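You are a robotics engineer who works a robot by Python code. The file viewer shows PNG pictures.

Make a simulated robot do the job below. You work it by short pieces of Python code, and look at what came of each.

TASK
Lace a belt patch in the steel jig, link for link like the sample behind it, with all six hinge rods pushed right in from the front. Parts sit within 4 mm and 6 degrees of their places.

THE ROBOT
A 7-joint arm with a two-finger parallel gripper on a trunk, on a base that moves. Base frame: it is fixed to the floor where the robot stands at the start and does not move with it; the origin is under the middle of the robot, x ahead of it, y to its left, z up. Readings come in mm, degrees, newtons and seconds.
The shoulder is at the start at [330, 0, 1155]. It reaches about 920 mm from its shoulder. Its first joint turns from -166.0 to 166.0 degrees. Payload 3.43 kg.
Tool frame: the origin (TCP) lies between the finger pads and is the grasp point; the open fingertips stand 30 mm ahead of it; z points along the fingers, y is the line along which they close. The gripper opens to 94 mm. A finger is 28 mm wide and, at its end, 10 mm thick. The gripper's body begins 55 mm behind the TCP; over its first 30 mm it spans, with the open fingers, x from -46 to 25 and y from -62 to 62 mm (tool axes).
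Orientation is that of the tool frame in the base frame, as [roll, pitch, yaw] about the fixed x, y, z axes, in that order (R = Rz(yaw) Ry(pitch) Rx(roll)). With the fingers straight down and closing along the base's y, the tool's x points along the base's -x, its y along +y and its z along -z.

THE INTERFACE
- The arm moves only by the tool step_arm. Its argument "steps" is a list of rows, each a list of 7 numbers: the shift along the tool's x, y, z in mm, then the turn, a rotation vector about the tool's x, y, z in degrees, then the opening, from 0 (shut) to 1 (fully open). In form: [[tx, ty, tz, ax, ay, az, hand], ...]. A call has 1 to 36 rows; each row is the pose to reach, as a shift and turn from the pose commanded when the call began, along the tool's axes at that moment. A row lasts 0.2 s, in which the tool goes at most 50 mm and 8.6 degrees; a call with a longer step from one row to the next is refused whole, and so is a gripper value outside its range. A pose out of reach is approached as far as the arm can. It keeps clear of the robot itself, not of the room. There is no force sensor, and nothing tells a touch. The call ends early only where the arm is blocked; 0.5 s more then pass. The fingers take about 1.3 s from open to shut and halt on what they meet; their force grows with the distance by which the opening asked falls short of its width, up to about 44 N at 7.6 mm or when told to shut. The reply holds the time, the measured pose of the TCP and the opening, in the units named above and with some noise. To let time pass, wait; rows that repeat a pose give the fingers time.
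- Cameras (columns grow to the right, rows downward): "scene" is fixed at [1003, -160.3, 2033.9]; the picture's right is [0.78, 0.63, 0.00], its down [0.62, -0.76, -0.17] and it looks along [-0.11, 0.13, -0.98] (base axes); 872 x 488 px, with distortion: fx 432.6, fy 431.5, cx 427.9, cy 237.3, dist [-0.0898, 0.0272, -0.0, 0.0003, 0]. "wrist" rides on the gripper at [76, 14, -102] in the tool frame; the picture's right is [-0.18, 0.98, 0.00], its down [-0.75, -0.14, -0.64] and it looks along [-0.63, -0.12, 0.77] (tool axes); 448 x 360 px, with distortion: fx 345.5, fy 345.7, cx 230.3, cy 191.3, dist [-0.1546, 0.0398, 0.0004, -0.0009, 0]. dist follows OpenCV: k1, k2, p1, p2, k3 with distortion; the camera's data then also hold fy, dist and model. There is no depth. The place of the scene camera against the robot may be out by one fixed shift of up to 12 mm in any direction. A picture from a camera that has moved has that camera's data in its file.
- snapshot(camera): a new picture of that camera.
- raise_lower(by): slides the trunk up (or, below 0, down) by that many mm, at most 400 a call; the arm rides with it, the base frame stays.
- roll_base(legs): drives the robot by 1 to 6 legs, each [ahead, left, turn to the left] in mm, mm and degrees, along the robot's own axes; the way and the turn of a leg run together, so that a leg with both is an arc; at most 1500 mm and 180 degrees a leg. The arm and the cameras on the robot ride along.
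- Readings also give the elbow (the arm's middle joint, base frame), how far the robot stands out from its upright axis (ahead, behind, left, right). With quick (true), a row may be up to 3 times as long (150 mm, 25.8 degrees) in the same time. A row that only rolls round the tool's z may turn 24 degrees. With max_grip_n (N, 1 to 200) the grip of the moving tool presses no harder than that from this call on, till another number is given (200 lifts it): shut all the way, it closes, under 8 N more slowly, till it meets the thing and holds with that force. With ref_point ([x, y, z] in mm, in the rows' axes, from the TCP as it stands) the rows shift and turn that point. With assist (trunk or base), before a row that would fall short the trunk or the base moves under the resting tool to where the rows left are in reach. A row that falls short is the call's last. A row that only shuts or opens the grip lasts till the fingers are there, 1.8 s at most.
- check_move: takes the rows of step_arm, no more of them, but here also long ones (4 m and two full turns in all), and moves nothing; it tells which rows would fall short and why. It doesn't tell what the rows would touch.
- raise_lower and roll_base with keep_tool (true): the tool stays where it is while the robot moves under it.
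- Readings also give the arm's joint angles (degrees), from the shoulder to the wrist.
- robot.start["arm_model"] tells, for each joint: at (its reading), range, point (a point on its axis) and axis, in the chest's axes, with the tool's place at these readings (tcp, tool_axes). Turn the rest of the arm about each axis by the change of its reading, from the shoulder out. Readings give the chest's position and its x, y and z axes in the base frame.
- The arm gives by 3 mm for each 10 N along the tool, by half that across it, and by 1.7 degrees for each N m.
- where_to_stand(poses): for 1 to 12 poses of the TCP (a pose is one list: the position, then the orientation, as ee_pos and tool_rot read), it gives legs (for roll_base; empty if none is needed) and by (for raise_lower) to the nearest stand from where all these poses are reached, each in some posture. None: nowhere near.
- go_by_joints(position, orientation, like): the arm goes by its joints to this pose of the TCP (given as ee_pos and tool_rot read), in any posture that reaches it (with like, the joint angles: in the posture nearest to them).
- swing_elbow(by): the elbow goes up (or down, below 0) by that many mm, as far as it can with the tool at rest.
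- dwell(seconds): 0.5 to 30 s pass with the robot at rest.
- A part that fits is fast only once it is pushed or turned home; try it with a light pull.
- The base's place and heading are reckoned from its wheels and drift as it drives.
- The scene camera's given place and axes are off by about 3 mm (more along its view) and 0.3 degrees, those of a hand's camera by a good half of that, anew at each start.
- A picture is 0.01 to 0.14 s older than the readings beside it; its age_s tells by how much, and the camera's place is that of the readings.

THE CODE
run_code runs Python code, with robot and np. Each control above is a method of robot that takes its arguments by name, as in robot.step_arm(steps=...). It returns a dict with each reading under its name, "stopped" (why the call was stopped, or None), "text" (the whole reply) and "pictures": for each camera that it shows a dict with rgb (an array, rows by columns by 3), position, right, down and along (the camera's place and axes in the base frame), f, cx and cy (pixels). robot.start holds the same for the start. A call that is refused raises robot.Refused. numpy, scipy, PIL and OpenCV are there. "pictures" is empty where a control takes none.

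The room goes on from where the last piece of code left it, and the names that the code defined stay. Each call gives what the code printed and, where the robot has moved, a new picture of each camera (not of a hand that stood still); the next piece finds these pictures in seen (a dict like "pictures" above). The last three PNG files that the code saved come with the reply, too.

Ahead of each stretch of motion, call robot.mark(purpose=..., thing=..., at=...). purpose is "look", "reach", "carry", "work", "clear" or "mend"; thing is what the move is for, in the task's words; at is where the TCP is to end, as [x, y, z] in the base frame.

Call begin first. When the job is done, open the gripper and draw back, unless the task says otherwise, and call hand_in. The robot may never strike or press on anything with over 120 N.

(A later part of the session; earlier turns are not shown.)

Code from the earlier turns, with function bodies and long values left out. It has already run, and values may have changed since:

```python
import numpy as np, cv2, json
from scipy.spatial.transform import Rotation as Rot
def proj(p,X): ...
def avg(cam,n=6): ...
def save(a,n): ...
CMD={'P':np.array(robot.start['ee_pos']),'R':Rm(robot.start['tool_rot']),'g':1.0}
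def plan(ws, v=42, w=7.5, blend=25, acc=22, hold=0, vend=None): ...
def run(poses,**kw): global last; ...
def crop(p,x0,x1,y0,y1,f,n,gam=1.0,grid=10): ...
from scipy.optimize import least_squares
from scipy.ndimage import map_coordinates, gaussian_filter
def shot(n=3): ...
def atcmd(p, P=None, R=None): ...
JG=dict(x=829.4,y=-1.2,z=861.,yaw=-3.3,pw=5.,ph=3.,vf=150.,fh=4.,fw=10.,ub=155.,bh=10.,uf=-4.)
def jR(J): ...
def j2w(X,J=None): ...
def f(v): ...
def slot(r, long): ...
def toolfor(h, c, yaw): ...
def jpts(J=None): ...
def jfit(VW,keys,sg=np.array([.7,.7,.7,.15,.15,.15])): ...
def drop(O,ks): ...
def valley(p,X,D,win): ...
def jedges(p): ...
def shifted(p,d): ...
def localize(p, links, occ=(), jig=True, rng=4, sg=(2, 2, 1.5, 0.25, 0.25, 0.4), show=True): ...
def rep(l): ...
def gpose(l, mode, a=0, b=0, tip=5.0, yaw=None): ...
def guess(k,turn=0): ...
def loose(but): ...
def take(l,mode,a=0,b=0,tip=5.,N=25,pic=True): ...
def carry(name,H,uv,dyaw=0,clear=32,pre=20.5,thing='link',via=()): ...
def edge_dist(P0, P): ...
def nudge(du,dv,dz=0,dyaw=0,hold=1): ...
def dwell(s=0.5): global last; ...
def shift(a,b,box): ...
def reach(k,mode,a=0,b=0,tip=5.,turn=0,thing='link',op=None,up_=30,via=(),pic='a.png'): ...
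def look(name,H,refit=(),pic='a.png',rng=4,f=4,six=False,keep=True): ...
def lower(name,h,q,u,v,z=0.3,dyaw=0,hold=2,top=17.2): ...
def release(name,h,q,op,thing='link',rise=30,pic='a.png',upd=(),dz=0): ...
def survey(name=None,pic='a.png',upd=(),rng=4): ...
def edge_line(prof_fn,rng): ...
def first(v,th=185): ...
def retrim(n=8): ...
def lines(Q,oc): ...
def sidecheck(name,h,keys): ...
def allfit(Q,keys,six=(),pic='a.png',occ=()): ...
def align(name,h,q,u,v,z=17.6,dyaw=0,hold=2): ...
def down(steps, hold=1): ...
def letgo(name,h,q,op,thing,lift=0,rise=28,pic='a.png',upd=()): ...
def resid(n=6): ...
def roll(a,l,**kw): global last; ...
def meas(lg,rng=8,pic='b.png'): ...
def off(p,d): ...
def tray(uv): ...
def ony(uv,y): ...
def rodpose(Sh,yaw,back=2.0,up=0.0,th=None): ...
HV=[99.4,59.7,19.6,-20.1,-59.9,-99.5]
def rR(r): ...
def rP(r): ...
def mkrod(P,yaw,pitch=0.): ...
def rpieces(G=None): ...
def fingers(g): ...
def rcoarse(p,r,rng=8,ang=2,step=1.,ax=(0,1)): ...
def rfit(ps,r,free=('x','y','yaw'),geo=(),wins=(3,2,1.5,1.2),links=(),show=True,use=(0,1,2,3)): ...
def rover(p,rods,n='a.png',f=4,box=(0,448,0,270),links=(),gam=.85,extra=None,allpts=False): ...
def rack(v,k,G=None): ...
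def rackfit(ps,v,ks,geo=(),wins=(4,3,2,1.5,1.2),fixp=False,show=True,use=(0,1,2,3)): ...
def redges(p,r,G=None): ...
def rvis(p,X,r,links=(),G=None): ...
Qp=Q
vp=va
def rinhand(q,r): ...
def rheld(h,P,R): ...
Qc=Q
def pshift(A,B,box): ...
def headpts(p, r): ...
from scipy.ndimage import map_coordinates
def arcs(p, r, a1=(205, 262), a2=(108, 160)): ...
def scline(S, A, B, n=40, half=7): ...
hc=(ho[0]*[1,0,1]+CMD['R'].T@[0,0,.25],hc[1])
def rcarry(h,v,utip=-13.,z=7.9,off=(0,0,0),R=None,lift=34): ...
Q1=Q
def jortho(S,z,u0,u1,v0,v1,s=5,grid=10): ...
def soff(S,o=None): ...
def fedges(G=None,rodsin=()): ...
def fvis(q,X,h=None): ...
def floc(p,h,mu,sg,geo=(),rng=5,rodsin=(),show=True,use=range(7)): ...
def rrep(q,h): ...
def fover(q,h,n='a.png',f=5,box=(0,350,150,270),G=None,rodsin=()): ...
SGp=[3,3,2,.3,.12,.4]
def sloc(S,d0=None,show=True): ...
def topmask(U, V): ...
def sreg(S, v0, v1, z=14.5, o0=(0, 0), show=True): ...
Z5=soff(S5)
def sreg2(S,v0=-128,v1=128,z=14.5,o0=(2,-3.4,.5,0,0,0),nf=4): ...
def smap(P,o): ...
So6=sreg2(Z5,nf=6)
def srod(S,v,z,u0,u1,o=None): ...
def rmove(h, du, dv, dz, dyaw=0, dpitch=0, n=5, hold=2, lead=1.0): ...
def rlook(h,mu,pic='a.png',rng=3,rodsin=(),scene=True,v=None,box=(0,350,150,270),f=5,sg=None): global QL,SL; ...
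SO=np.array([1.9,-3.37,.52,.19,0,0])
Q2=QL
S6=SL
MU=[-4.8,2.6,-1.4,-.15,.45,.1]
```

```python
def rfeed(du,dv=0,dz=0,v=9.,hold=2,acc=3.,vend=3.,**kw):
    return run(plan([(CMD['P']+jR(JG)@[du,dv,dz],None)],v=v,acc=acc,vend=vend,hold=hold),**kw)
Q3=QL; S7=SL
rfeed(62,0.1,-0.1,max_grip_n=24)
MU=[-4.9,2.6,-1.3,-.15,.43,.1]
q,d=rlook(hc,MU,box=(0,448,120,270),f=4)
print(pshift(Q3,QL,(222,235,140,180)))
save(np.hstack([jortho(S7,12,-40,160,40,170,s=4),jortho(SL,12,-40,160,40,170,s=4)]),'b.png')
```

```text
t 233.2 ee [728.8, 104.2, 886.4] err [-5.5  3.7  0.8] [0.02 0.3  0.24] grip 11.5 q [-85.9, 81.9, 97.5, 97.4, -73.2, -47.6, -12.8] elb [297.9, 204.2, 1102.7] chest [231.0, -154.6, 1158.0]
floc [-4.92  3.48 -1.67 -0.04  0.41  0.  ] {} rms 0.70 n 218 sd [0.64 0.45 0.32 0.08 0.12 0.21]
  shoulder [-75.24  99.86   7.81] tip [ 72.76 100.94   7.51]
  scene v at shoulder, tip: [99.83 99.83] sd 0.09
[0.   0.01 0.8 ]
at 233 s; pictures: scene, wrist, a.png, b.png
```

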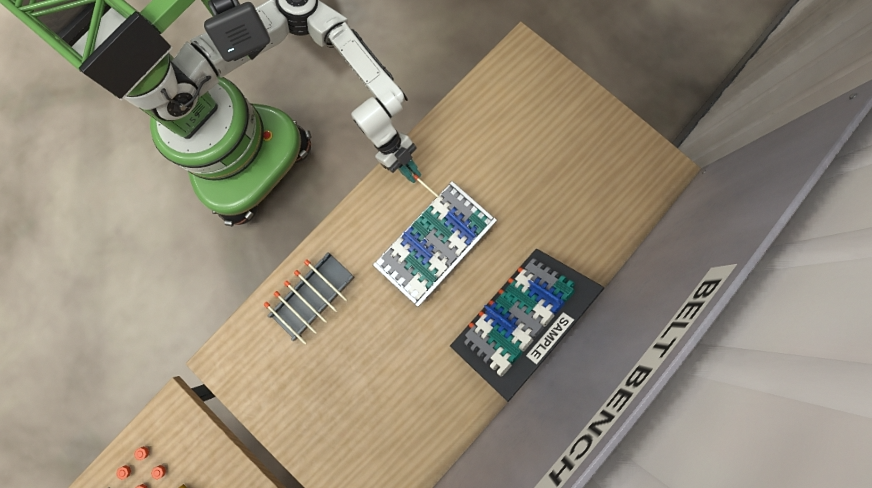

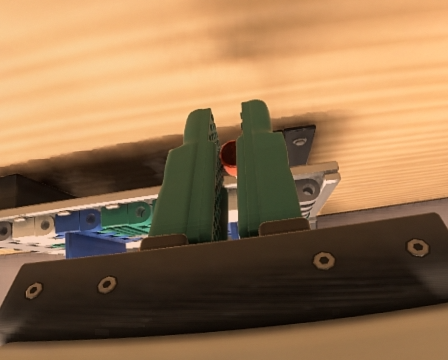

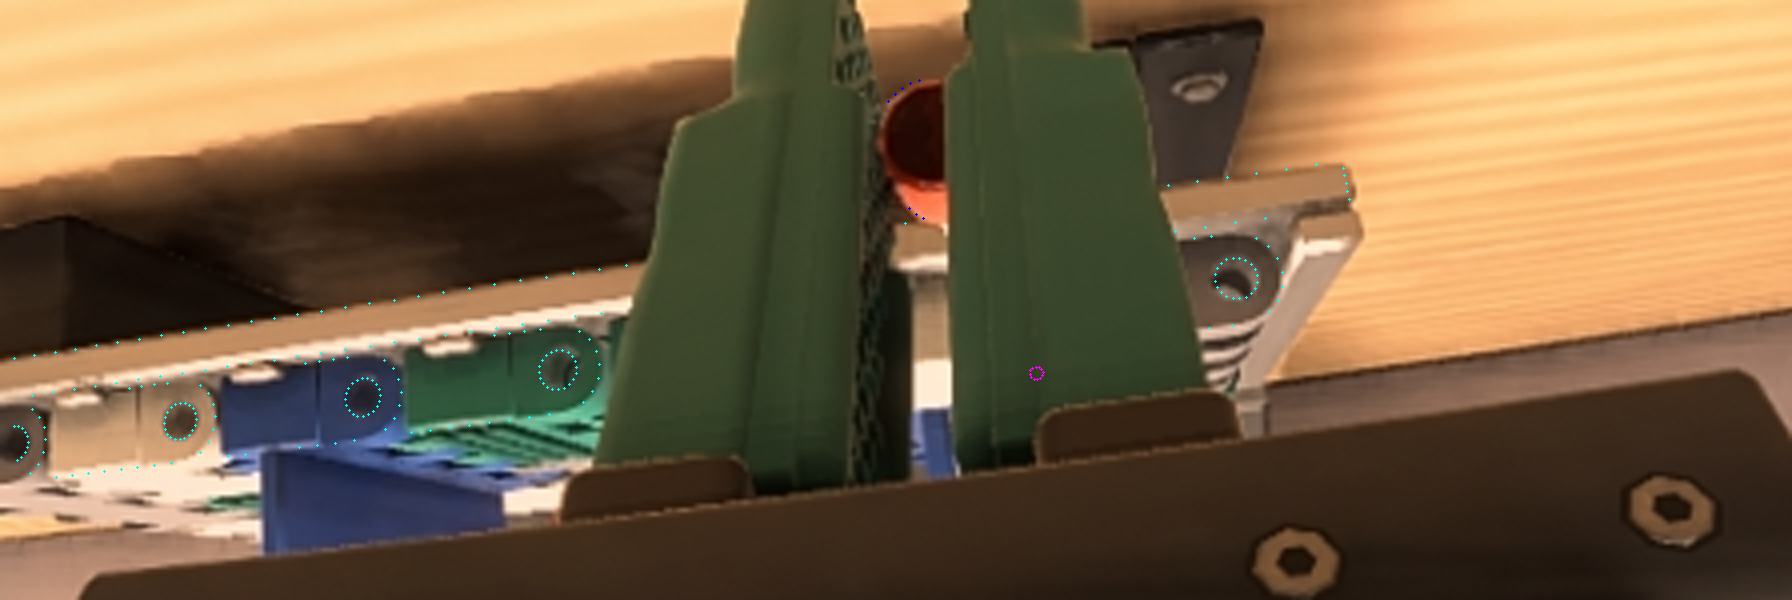

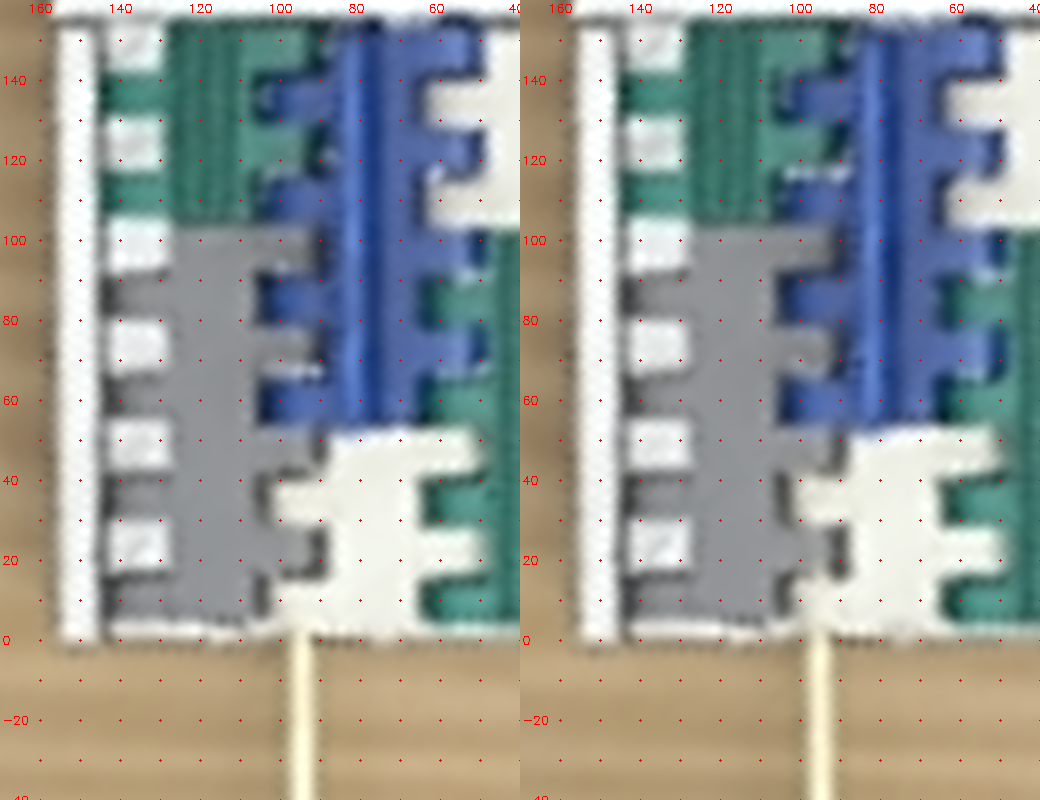

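```python
Q4=QL; S8=SL
rfeed(72,0,0.1)
MU=[-4.9,3.3,-1.6,-.05,.41,.0]
q,d=rlook(hc,MU,box=(0,448,60,270),f=4)
crop(QL,195,275,100,240,8,'c.png',0.8,10)
save(np.hstack([jortho(S8,12,-40,160,40,170,s=4),jortho(SL,12,-40,160,40,170,s=4)]),'b.png')
```

```text
t 235.9 ee [800.7, 98.3, 887.1] err [-5.5  2.5  1.4] [0.01 0.2  0.24] grip 11.5 q [-75.0, 80.7, 94.9, 83.8, -75.8, -47.7, -8.9] elb [360.6, 187.0, 1095.5] chest [231.3, -156.4, 1158.8]
floc [-5.71  3.78 -1.9  -0.    0.39  0.23] {} rms 0.65 n 169 sd [0.45 0.32 0.19 0.11 0.13 0.29]
  shoulder [ -4.05 100.25   7.69] tip [143.94 101.92   7.44]
at 236 s; pictures: scene, wrist, a.png, c.png, b.png
```

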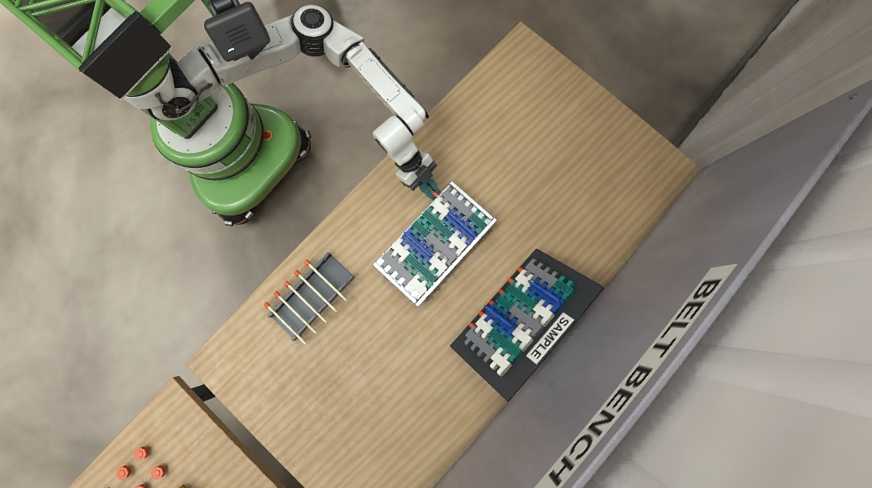

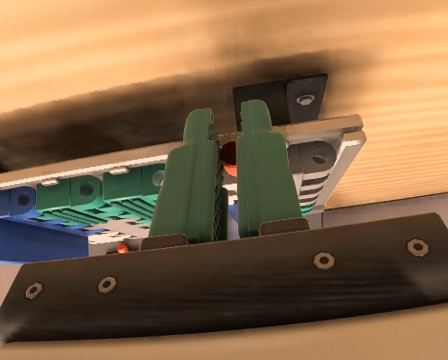

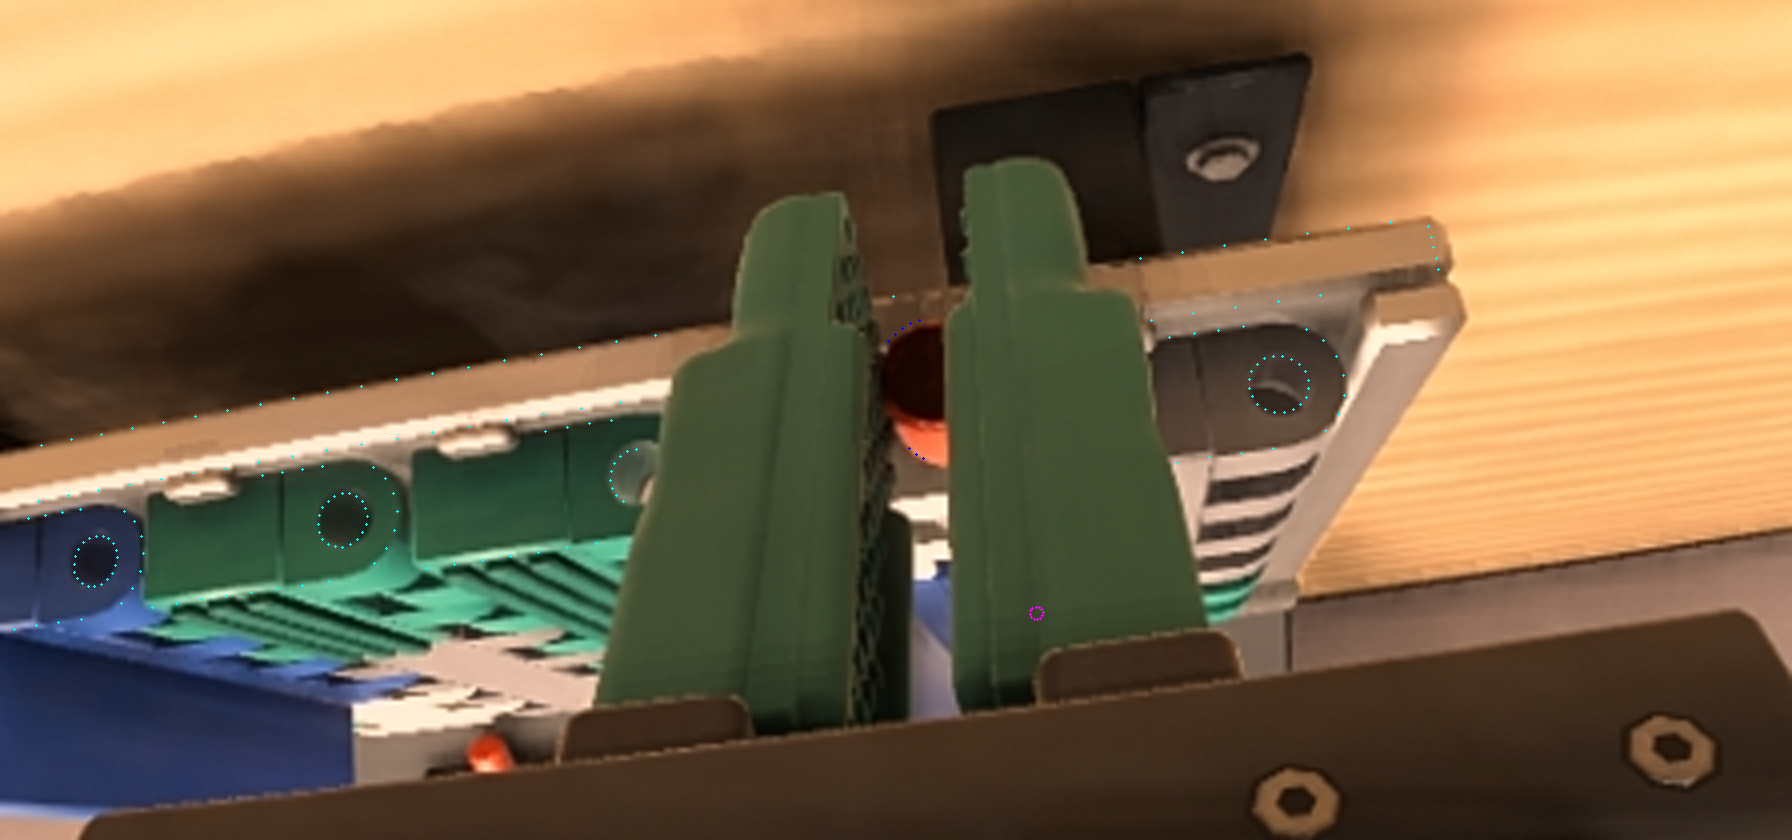

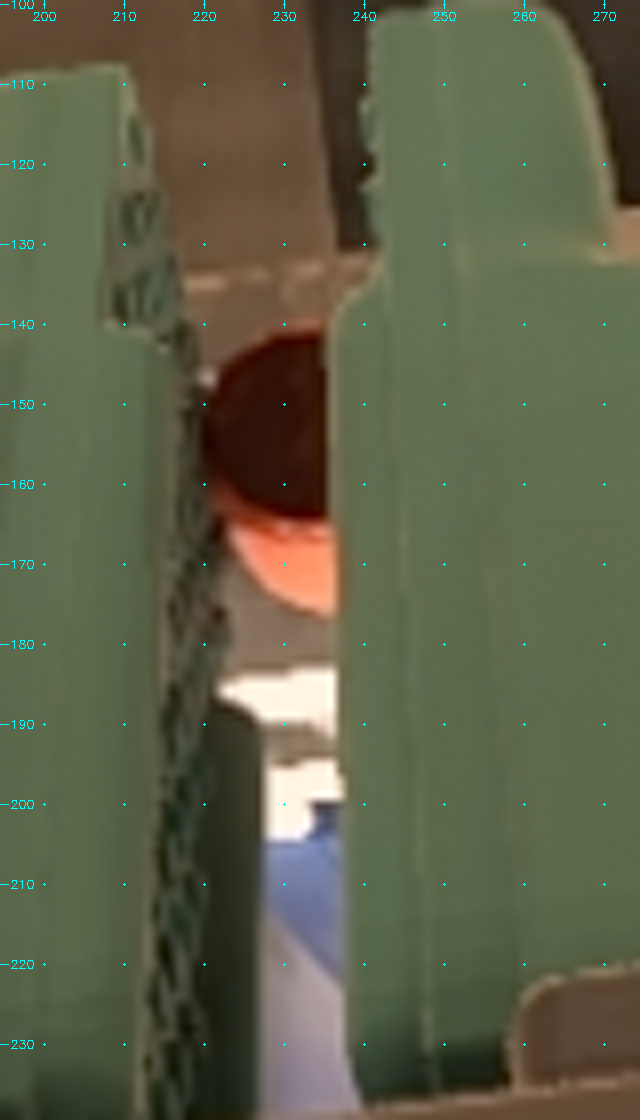

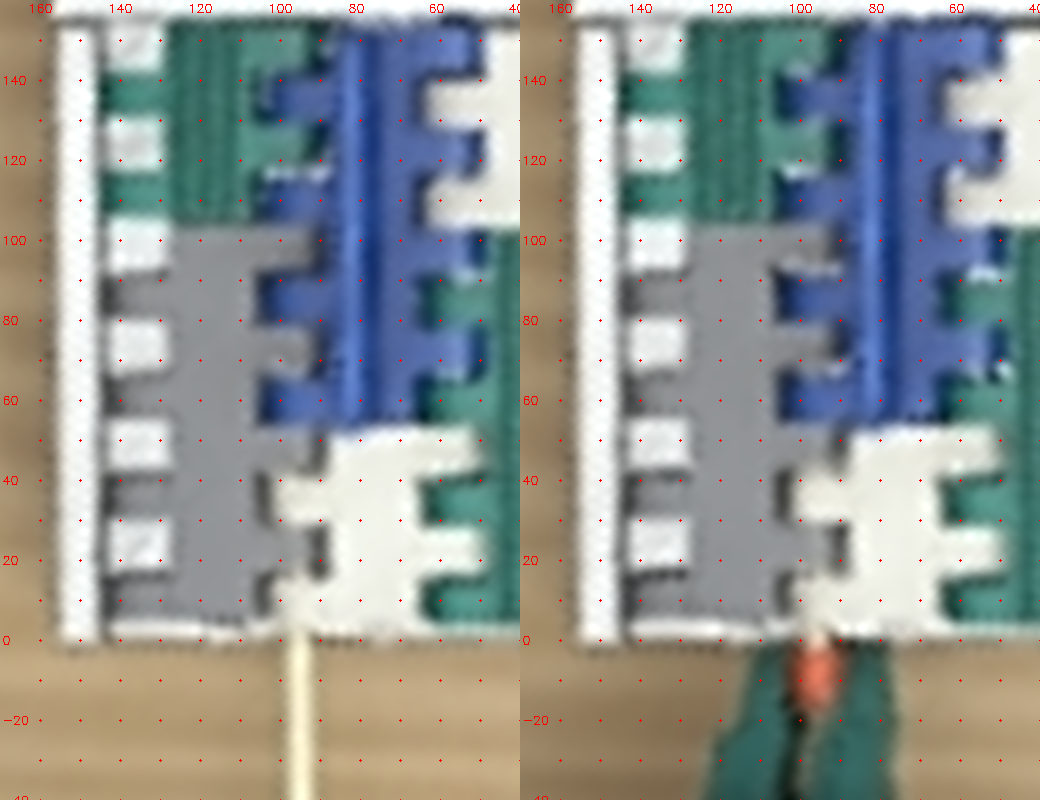

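```python
Q5=QL; S9=SL
rfeed(11.5,-0.2,0.2,v=2.5,acc=1.5,vend=1.0)
MU=[-7,3.6,-1.6,-.05,.39,.1]
q,d=rlook(hc,MU,box=(0,448,60,270),f=4,rng=4)
crop(QL,195,275,100,240,8,'c.png',0.8,10)
save(np.hstack([jortho(S9,12,-40,160,40,170,s=4),jortho(SL,12,-40,160,40,170,s=4)]),'b.png')
```

```text
t 237.8 ee [805.1, 99.7, 886.3] err [-12.5   4.8   0.4] [0.06 1.   0.04] grip 11.5 q [-74.0, 80.7, 94.4, 82.2, -76.9, -48.7, -7.6] elb [366.9, 184.5, 1097.6] chest [231.0, -156.8, 1159.3]
floc [-12.37   4.1   -1.95  -0.07   0.38   0.15] {} rms 0.68 n 181 sd [0.37 0.25 0.17 0.1  0.12 0.24]
  shoulder [ 0.79 99.87  7.84] tip [148.78 101.34   7.62]
at 238 s; pictures: scene, wrist, a.png, c.png, b.png
```

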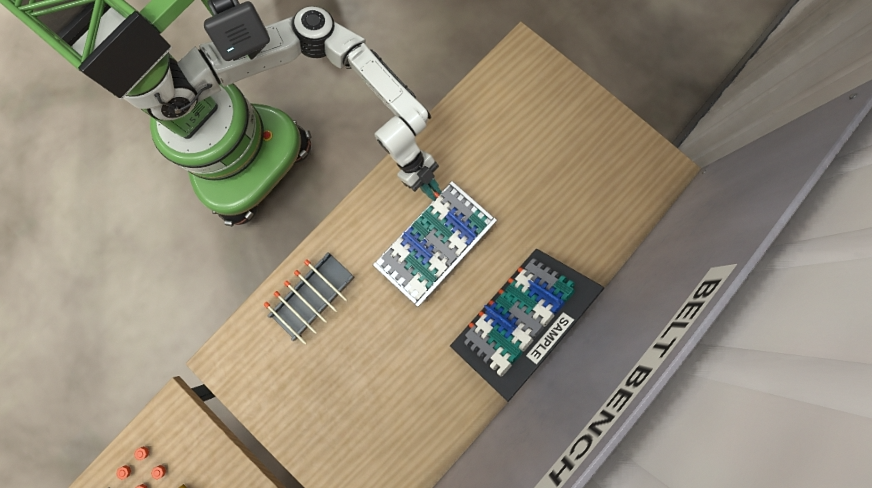

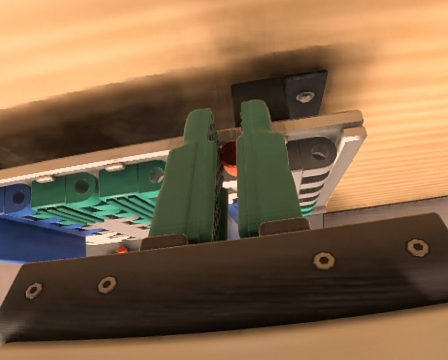

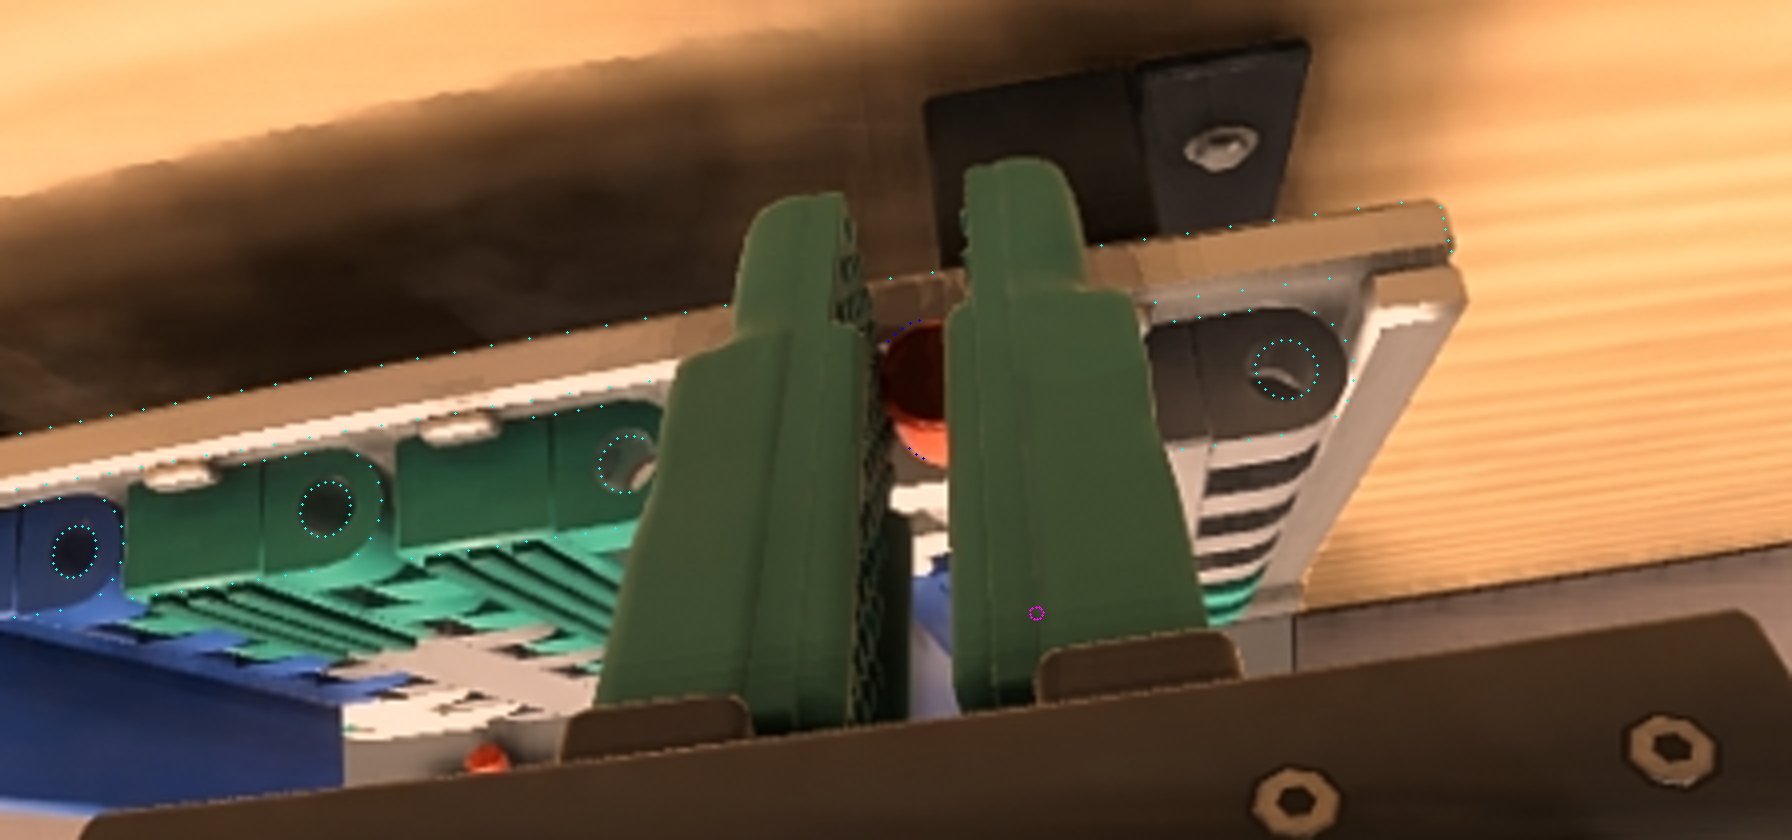

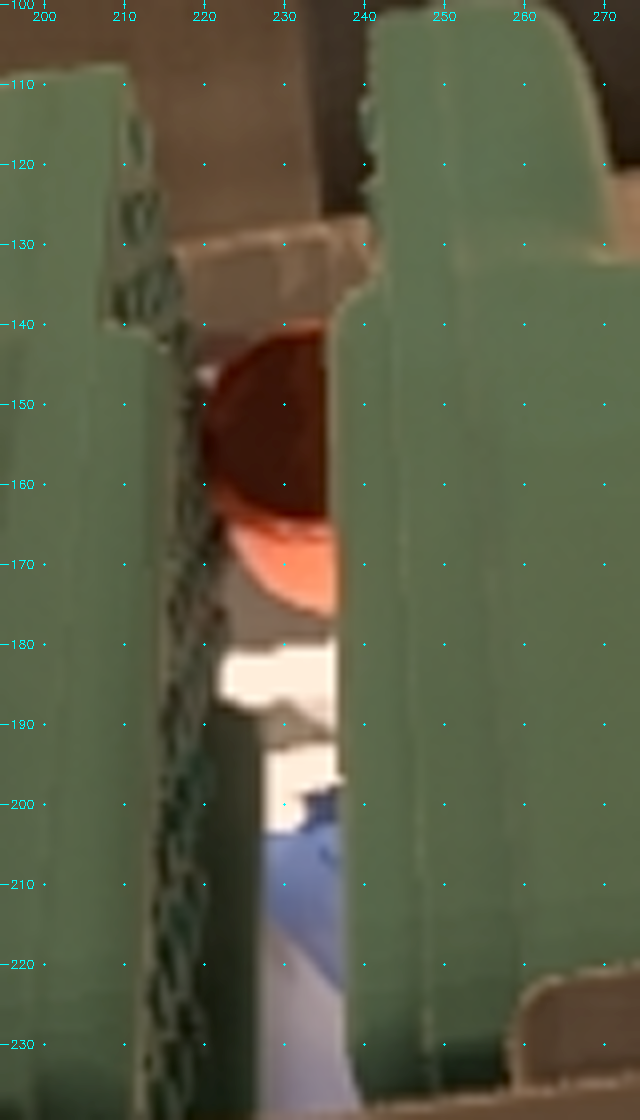

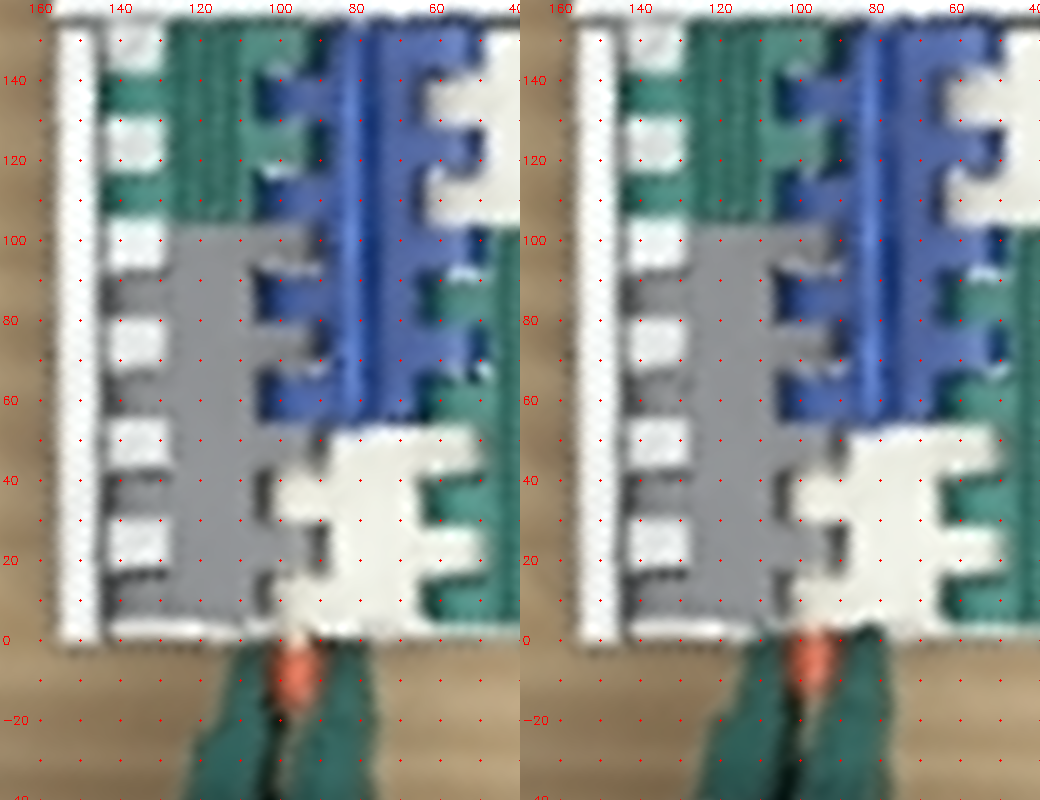

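```python
Q6=QL; q6=q; S10=SL
q5,_,_=floc(Q5,hc,[-5.7,3.7,-1.8,0,.39,.2],SGp,rng=0)
for nm,qq in (('before',q5),('pressed',q6)):
    print(nm)
    for u in (0,2,4,6): print('  u',u,proj(qq,j2w([[u,95,15.8],[u,99,15.8]])).round(1).tolist())
    im=qq['rgb'].astype(float); print(np.round(im[172:196,232,1]))
# rod length from the rack picture
vv,Gv=rackfit([Qp],vp,range(6),geo=('rh','lh','rs'),wins=(1.5,1.2))
a=crop(Qp,40,110,205,235,24,None,1.5,0)
for k in (4,5):
    r=rack(vv,k)
    for L_,c_ in ((140,(0,255,0)),(145,(0,255,255)),(150,(255,0,255)),(155,(255,0,0))):
        u=proj(Qp,rP(r)+rR(r)[:,0]*L_)[0]; cv2.circle(a,(int((u[0]-40+.5)*24),int((u[1]-205+.5)*24)),4,c_,-1)
save(a,'a.png')
crop(Q6,130,300,100,215,9,'b.png',0.8,10)
print(last['text'])
```

```text
floc [-5.82  3.72 -1.88  0.02  0.37  0.3 ] {} rms 0.65 n 168 sd [0.42 0.3  0.18 0.11 0.13 0.27]
before
  u 0 [[229.3, 182.5], [237.6, 181.3]]
  u 2 [[229.9, 183.5], [238.1, 182.4]]
  u 4 [[230.4, 184.5], [238.6, 183.4]]
  u 6 [[231.0, 185.5], [239.0, 184.4]]
[135. 140. 152. 137.  77.  84.  89.  94.  94.  96.  92. 148. 235. 242. 243. 243. 243. 240. 149.  99. 104. 105.  96. 151.]
pressed
  u 0 [[228.5, 179.5], [237.1, 178.3]]
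  u 2 [[229.1, 180.6], [237.6, 179.4]]
  u 4 [[229.7, 181.6], [238.1, 180.5]]
  u 6 [[230.3, 182.7], [238.6, 181.5]]
[129. 135. 149. 133.  76.  82.  85.  81. 130. 233. 235. 234. 234. 234. 234. 213. 167. 116. 105. 109. 104. 165. 225. 233.]
rack [ 679.09 -234.92  845.56   -4.22   -0.36] {'rh': np.float64(6.56), 'lh': np.float64(12.63), 'rs': np.float64(3.49)} rms 0.37 n 532 sd [0.28 0.07 0.07 0.06 0.06 0.05 0.32 0.04]
time: 237.8
ee_pos: [805.1, 99.7, 886.3]
tool_rot: [-180.0, 36.0, 176.7]
grip_width: 11.5
joint angles: [-74.0, 80.7, 94.4, 82.2, -76.9, -48.7, -7.6]
elbow: [366.9, 184.5, 1097.6]
joints allow a turn about the tool's z of: [20.0, -190.0]
trunk travel left (down, up): [-352.0, 258.0]
robot x, y, heading: [-100.2, -158.1, -0.2]
stands out: [934.0, 450.0, 415.0, 322.0]
chest position: [231.0, -156.8, 1159.3]
chest axes: [[1.0, -0.0003, 0.0004], [0.0003, 1.0, -0.0001], [-0.0004, 0.0001, 1.0]]
at 238 s; pictures: a.png, b.png
```

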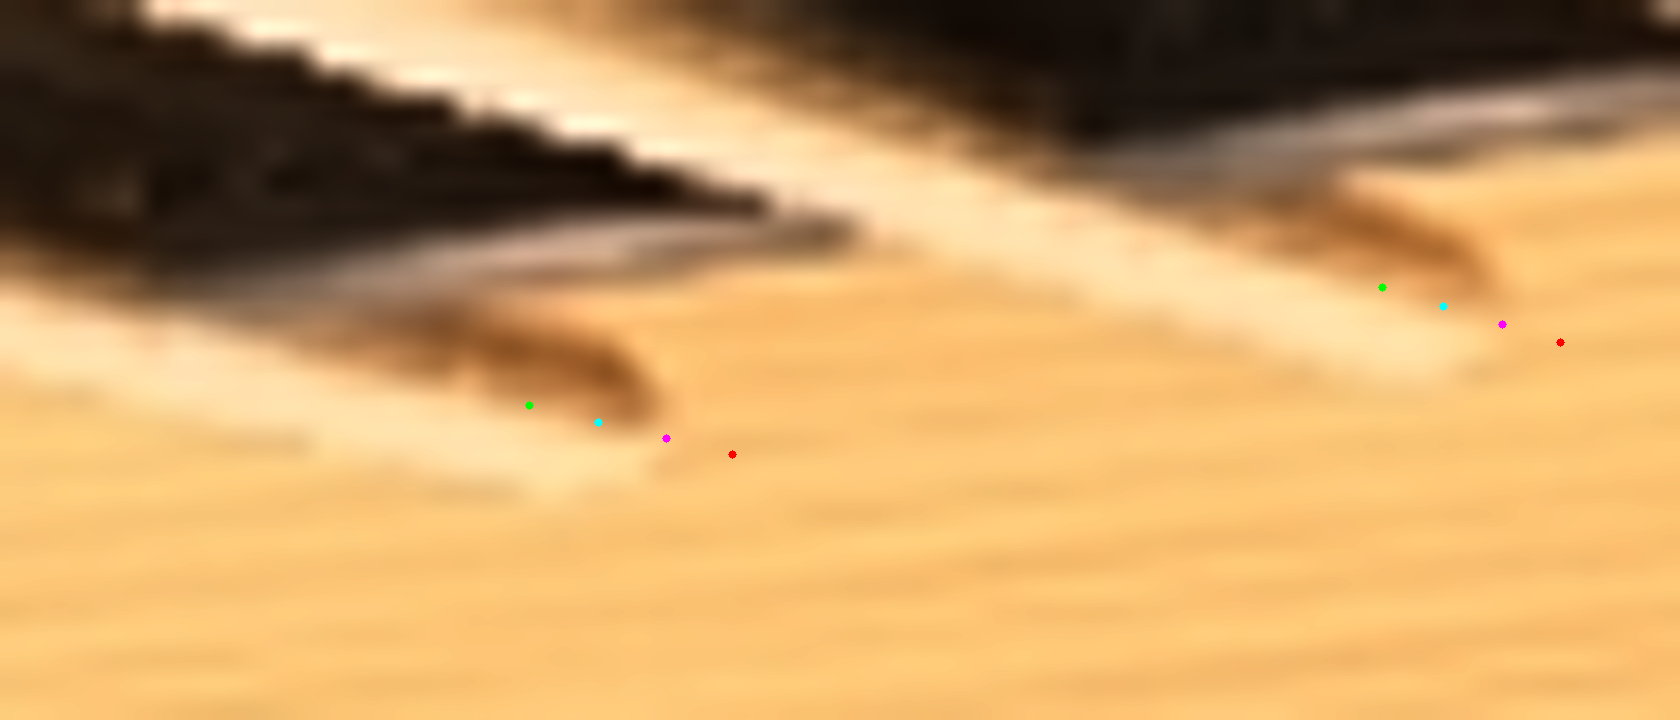

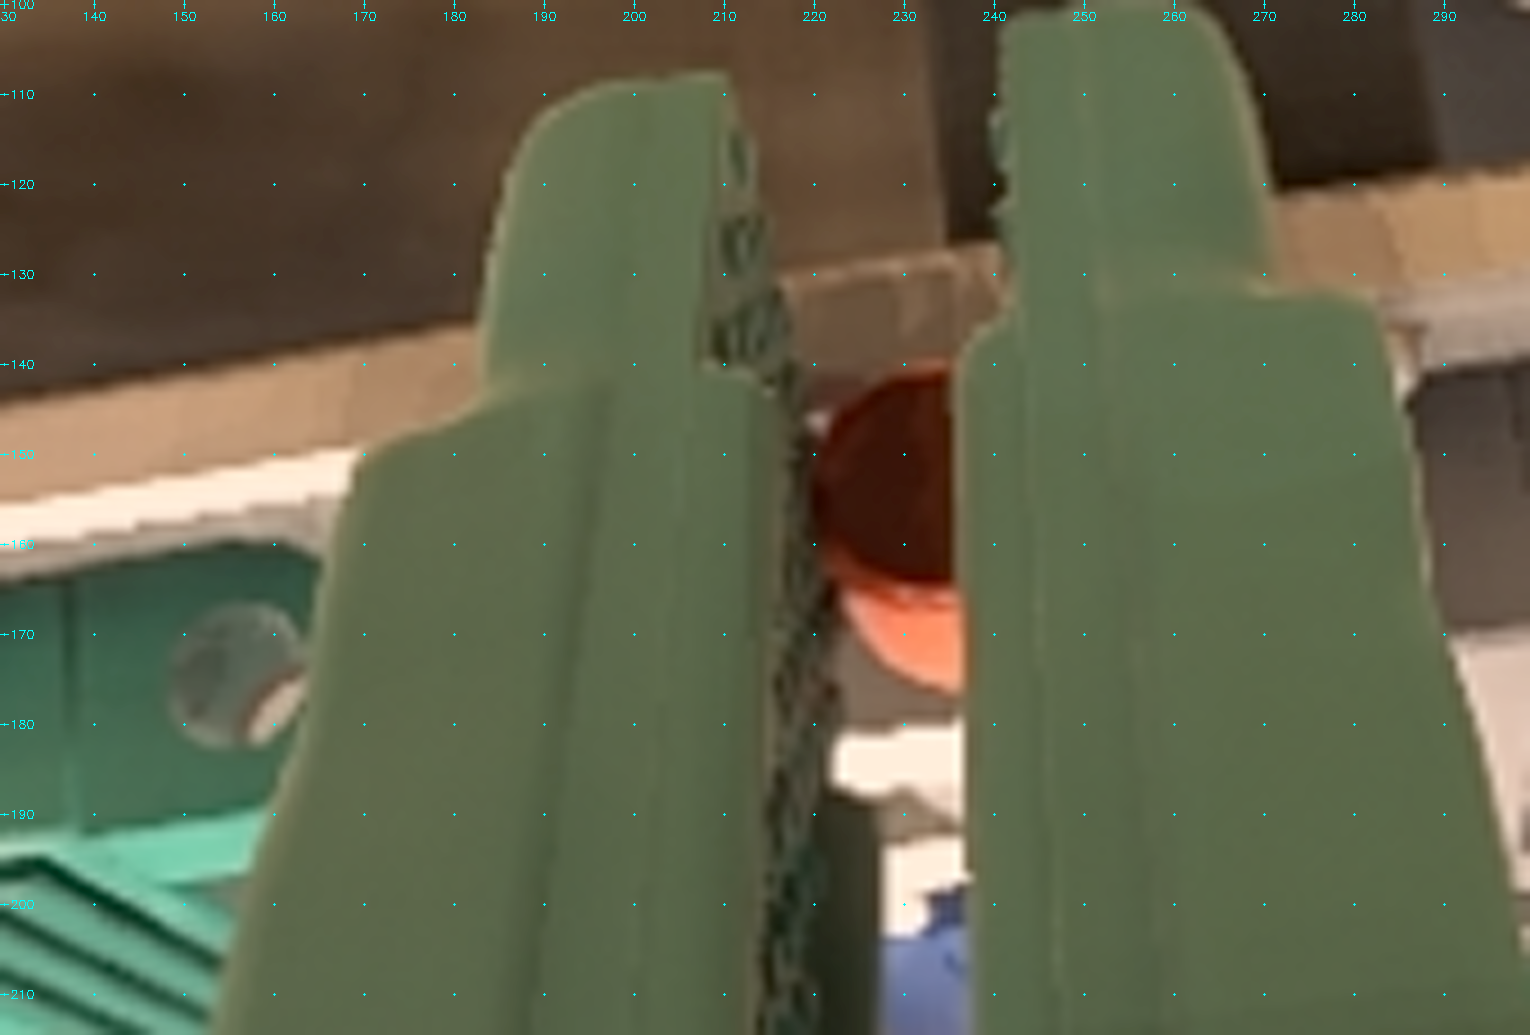

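```python
rfeed(4.0,0,0,v=1.5,acc=1.0,vend=1.0,hold=2,max_grip_n=44)
MU=[-14,4.3,-1.9,-.05,.7,.1]
q,d=rlook(hc,MU,box=(0,448,60,270),f=4,rng=4,sg=[3,3,2,.3,.4,.4])
crop(QL,130,300,100,215,9,'c.png',0.8,10)
save(np.hstack([jortho(S10,12,-40,160,40,170,s=4),jortho(SL,12,-40,160,40,170,s=4)]),'b.png')
```

```text
t 239.1 ee [806.7, 99.8, 887.5] err [-14.9   5.2   1.6] [-0.08  1.51  0.32] grip 11.2 q [-73.5, 80.8, 94.2, 81.6, -77.2, -49.3, -7.6] elb [369.8, 184.8, 1097.9] chest [230.7, -156.9, 1159.4]
floc [-14.71   3.88  -1.    -0.26   0.71   0.51] {} rms 0.65 n 176 sd [0.39 0.29 0.26 0.12 0.39 0.27]
  shoulder [ 2.39 99.63  8.62] tip [150.36 102.01   7.58]
at 239 s; pictures: scene, wrist, a.png, c.png, b.png
```

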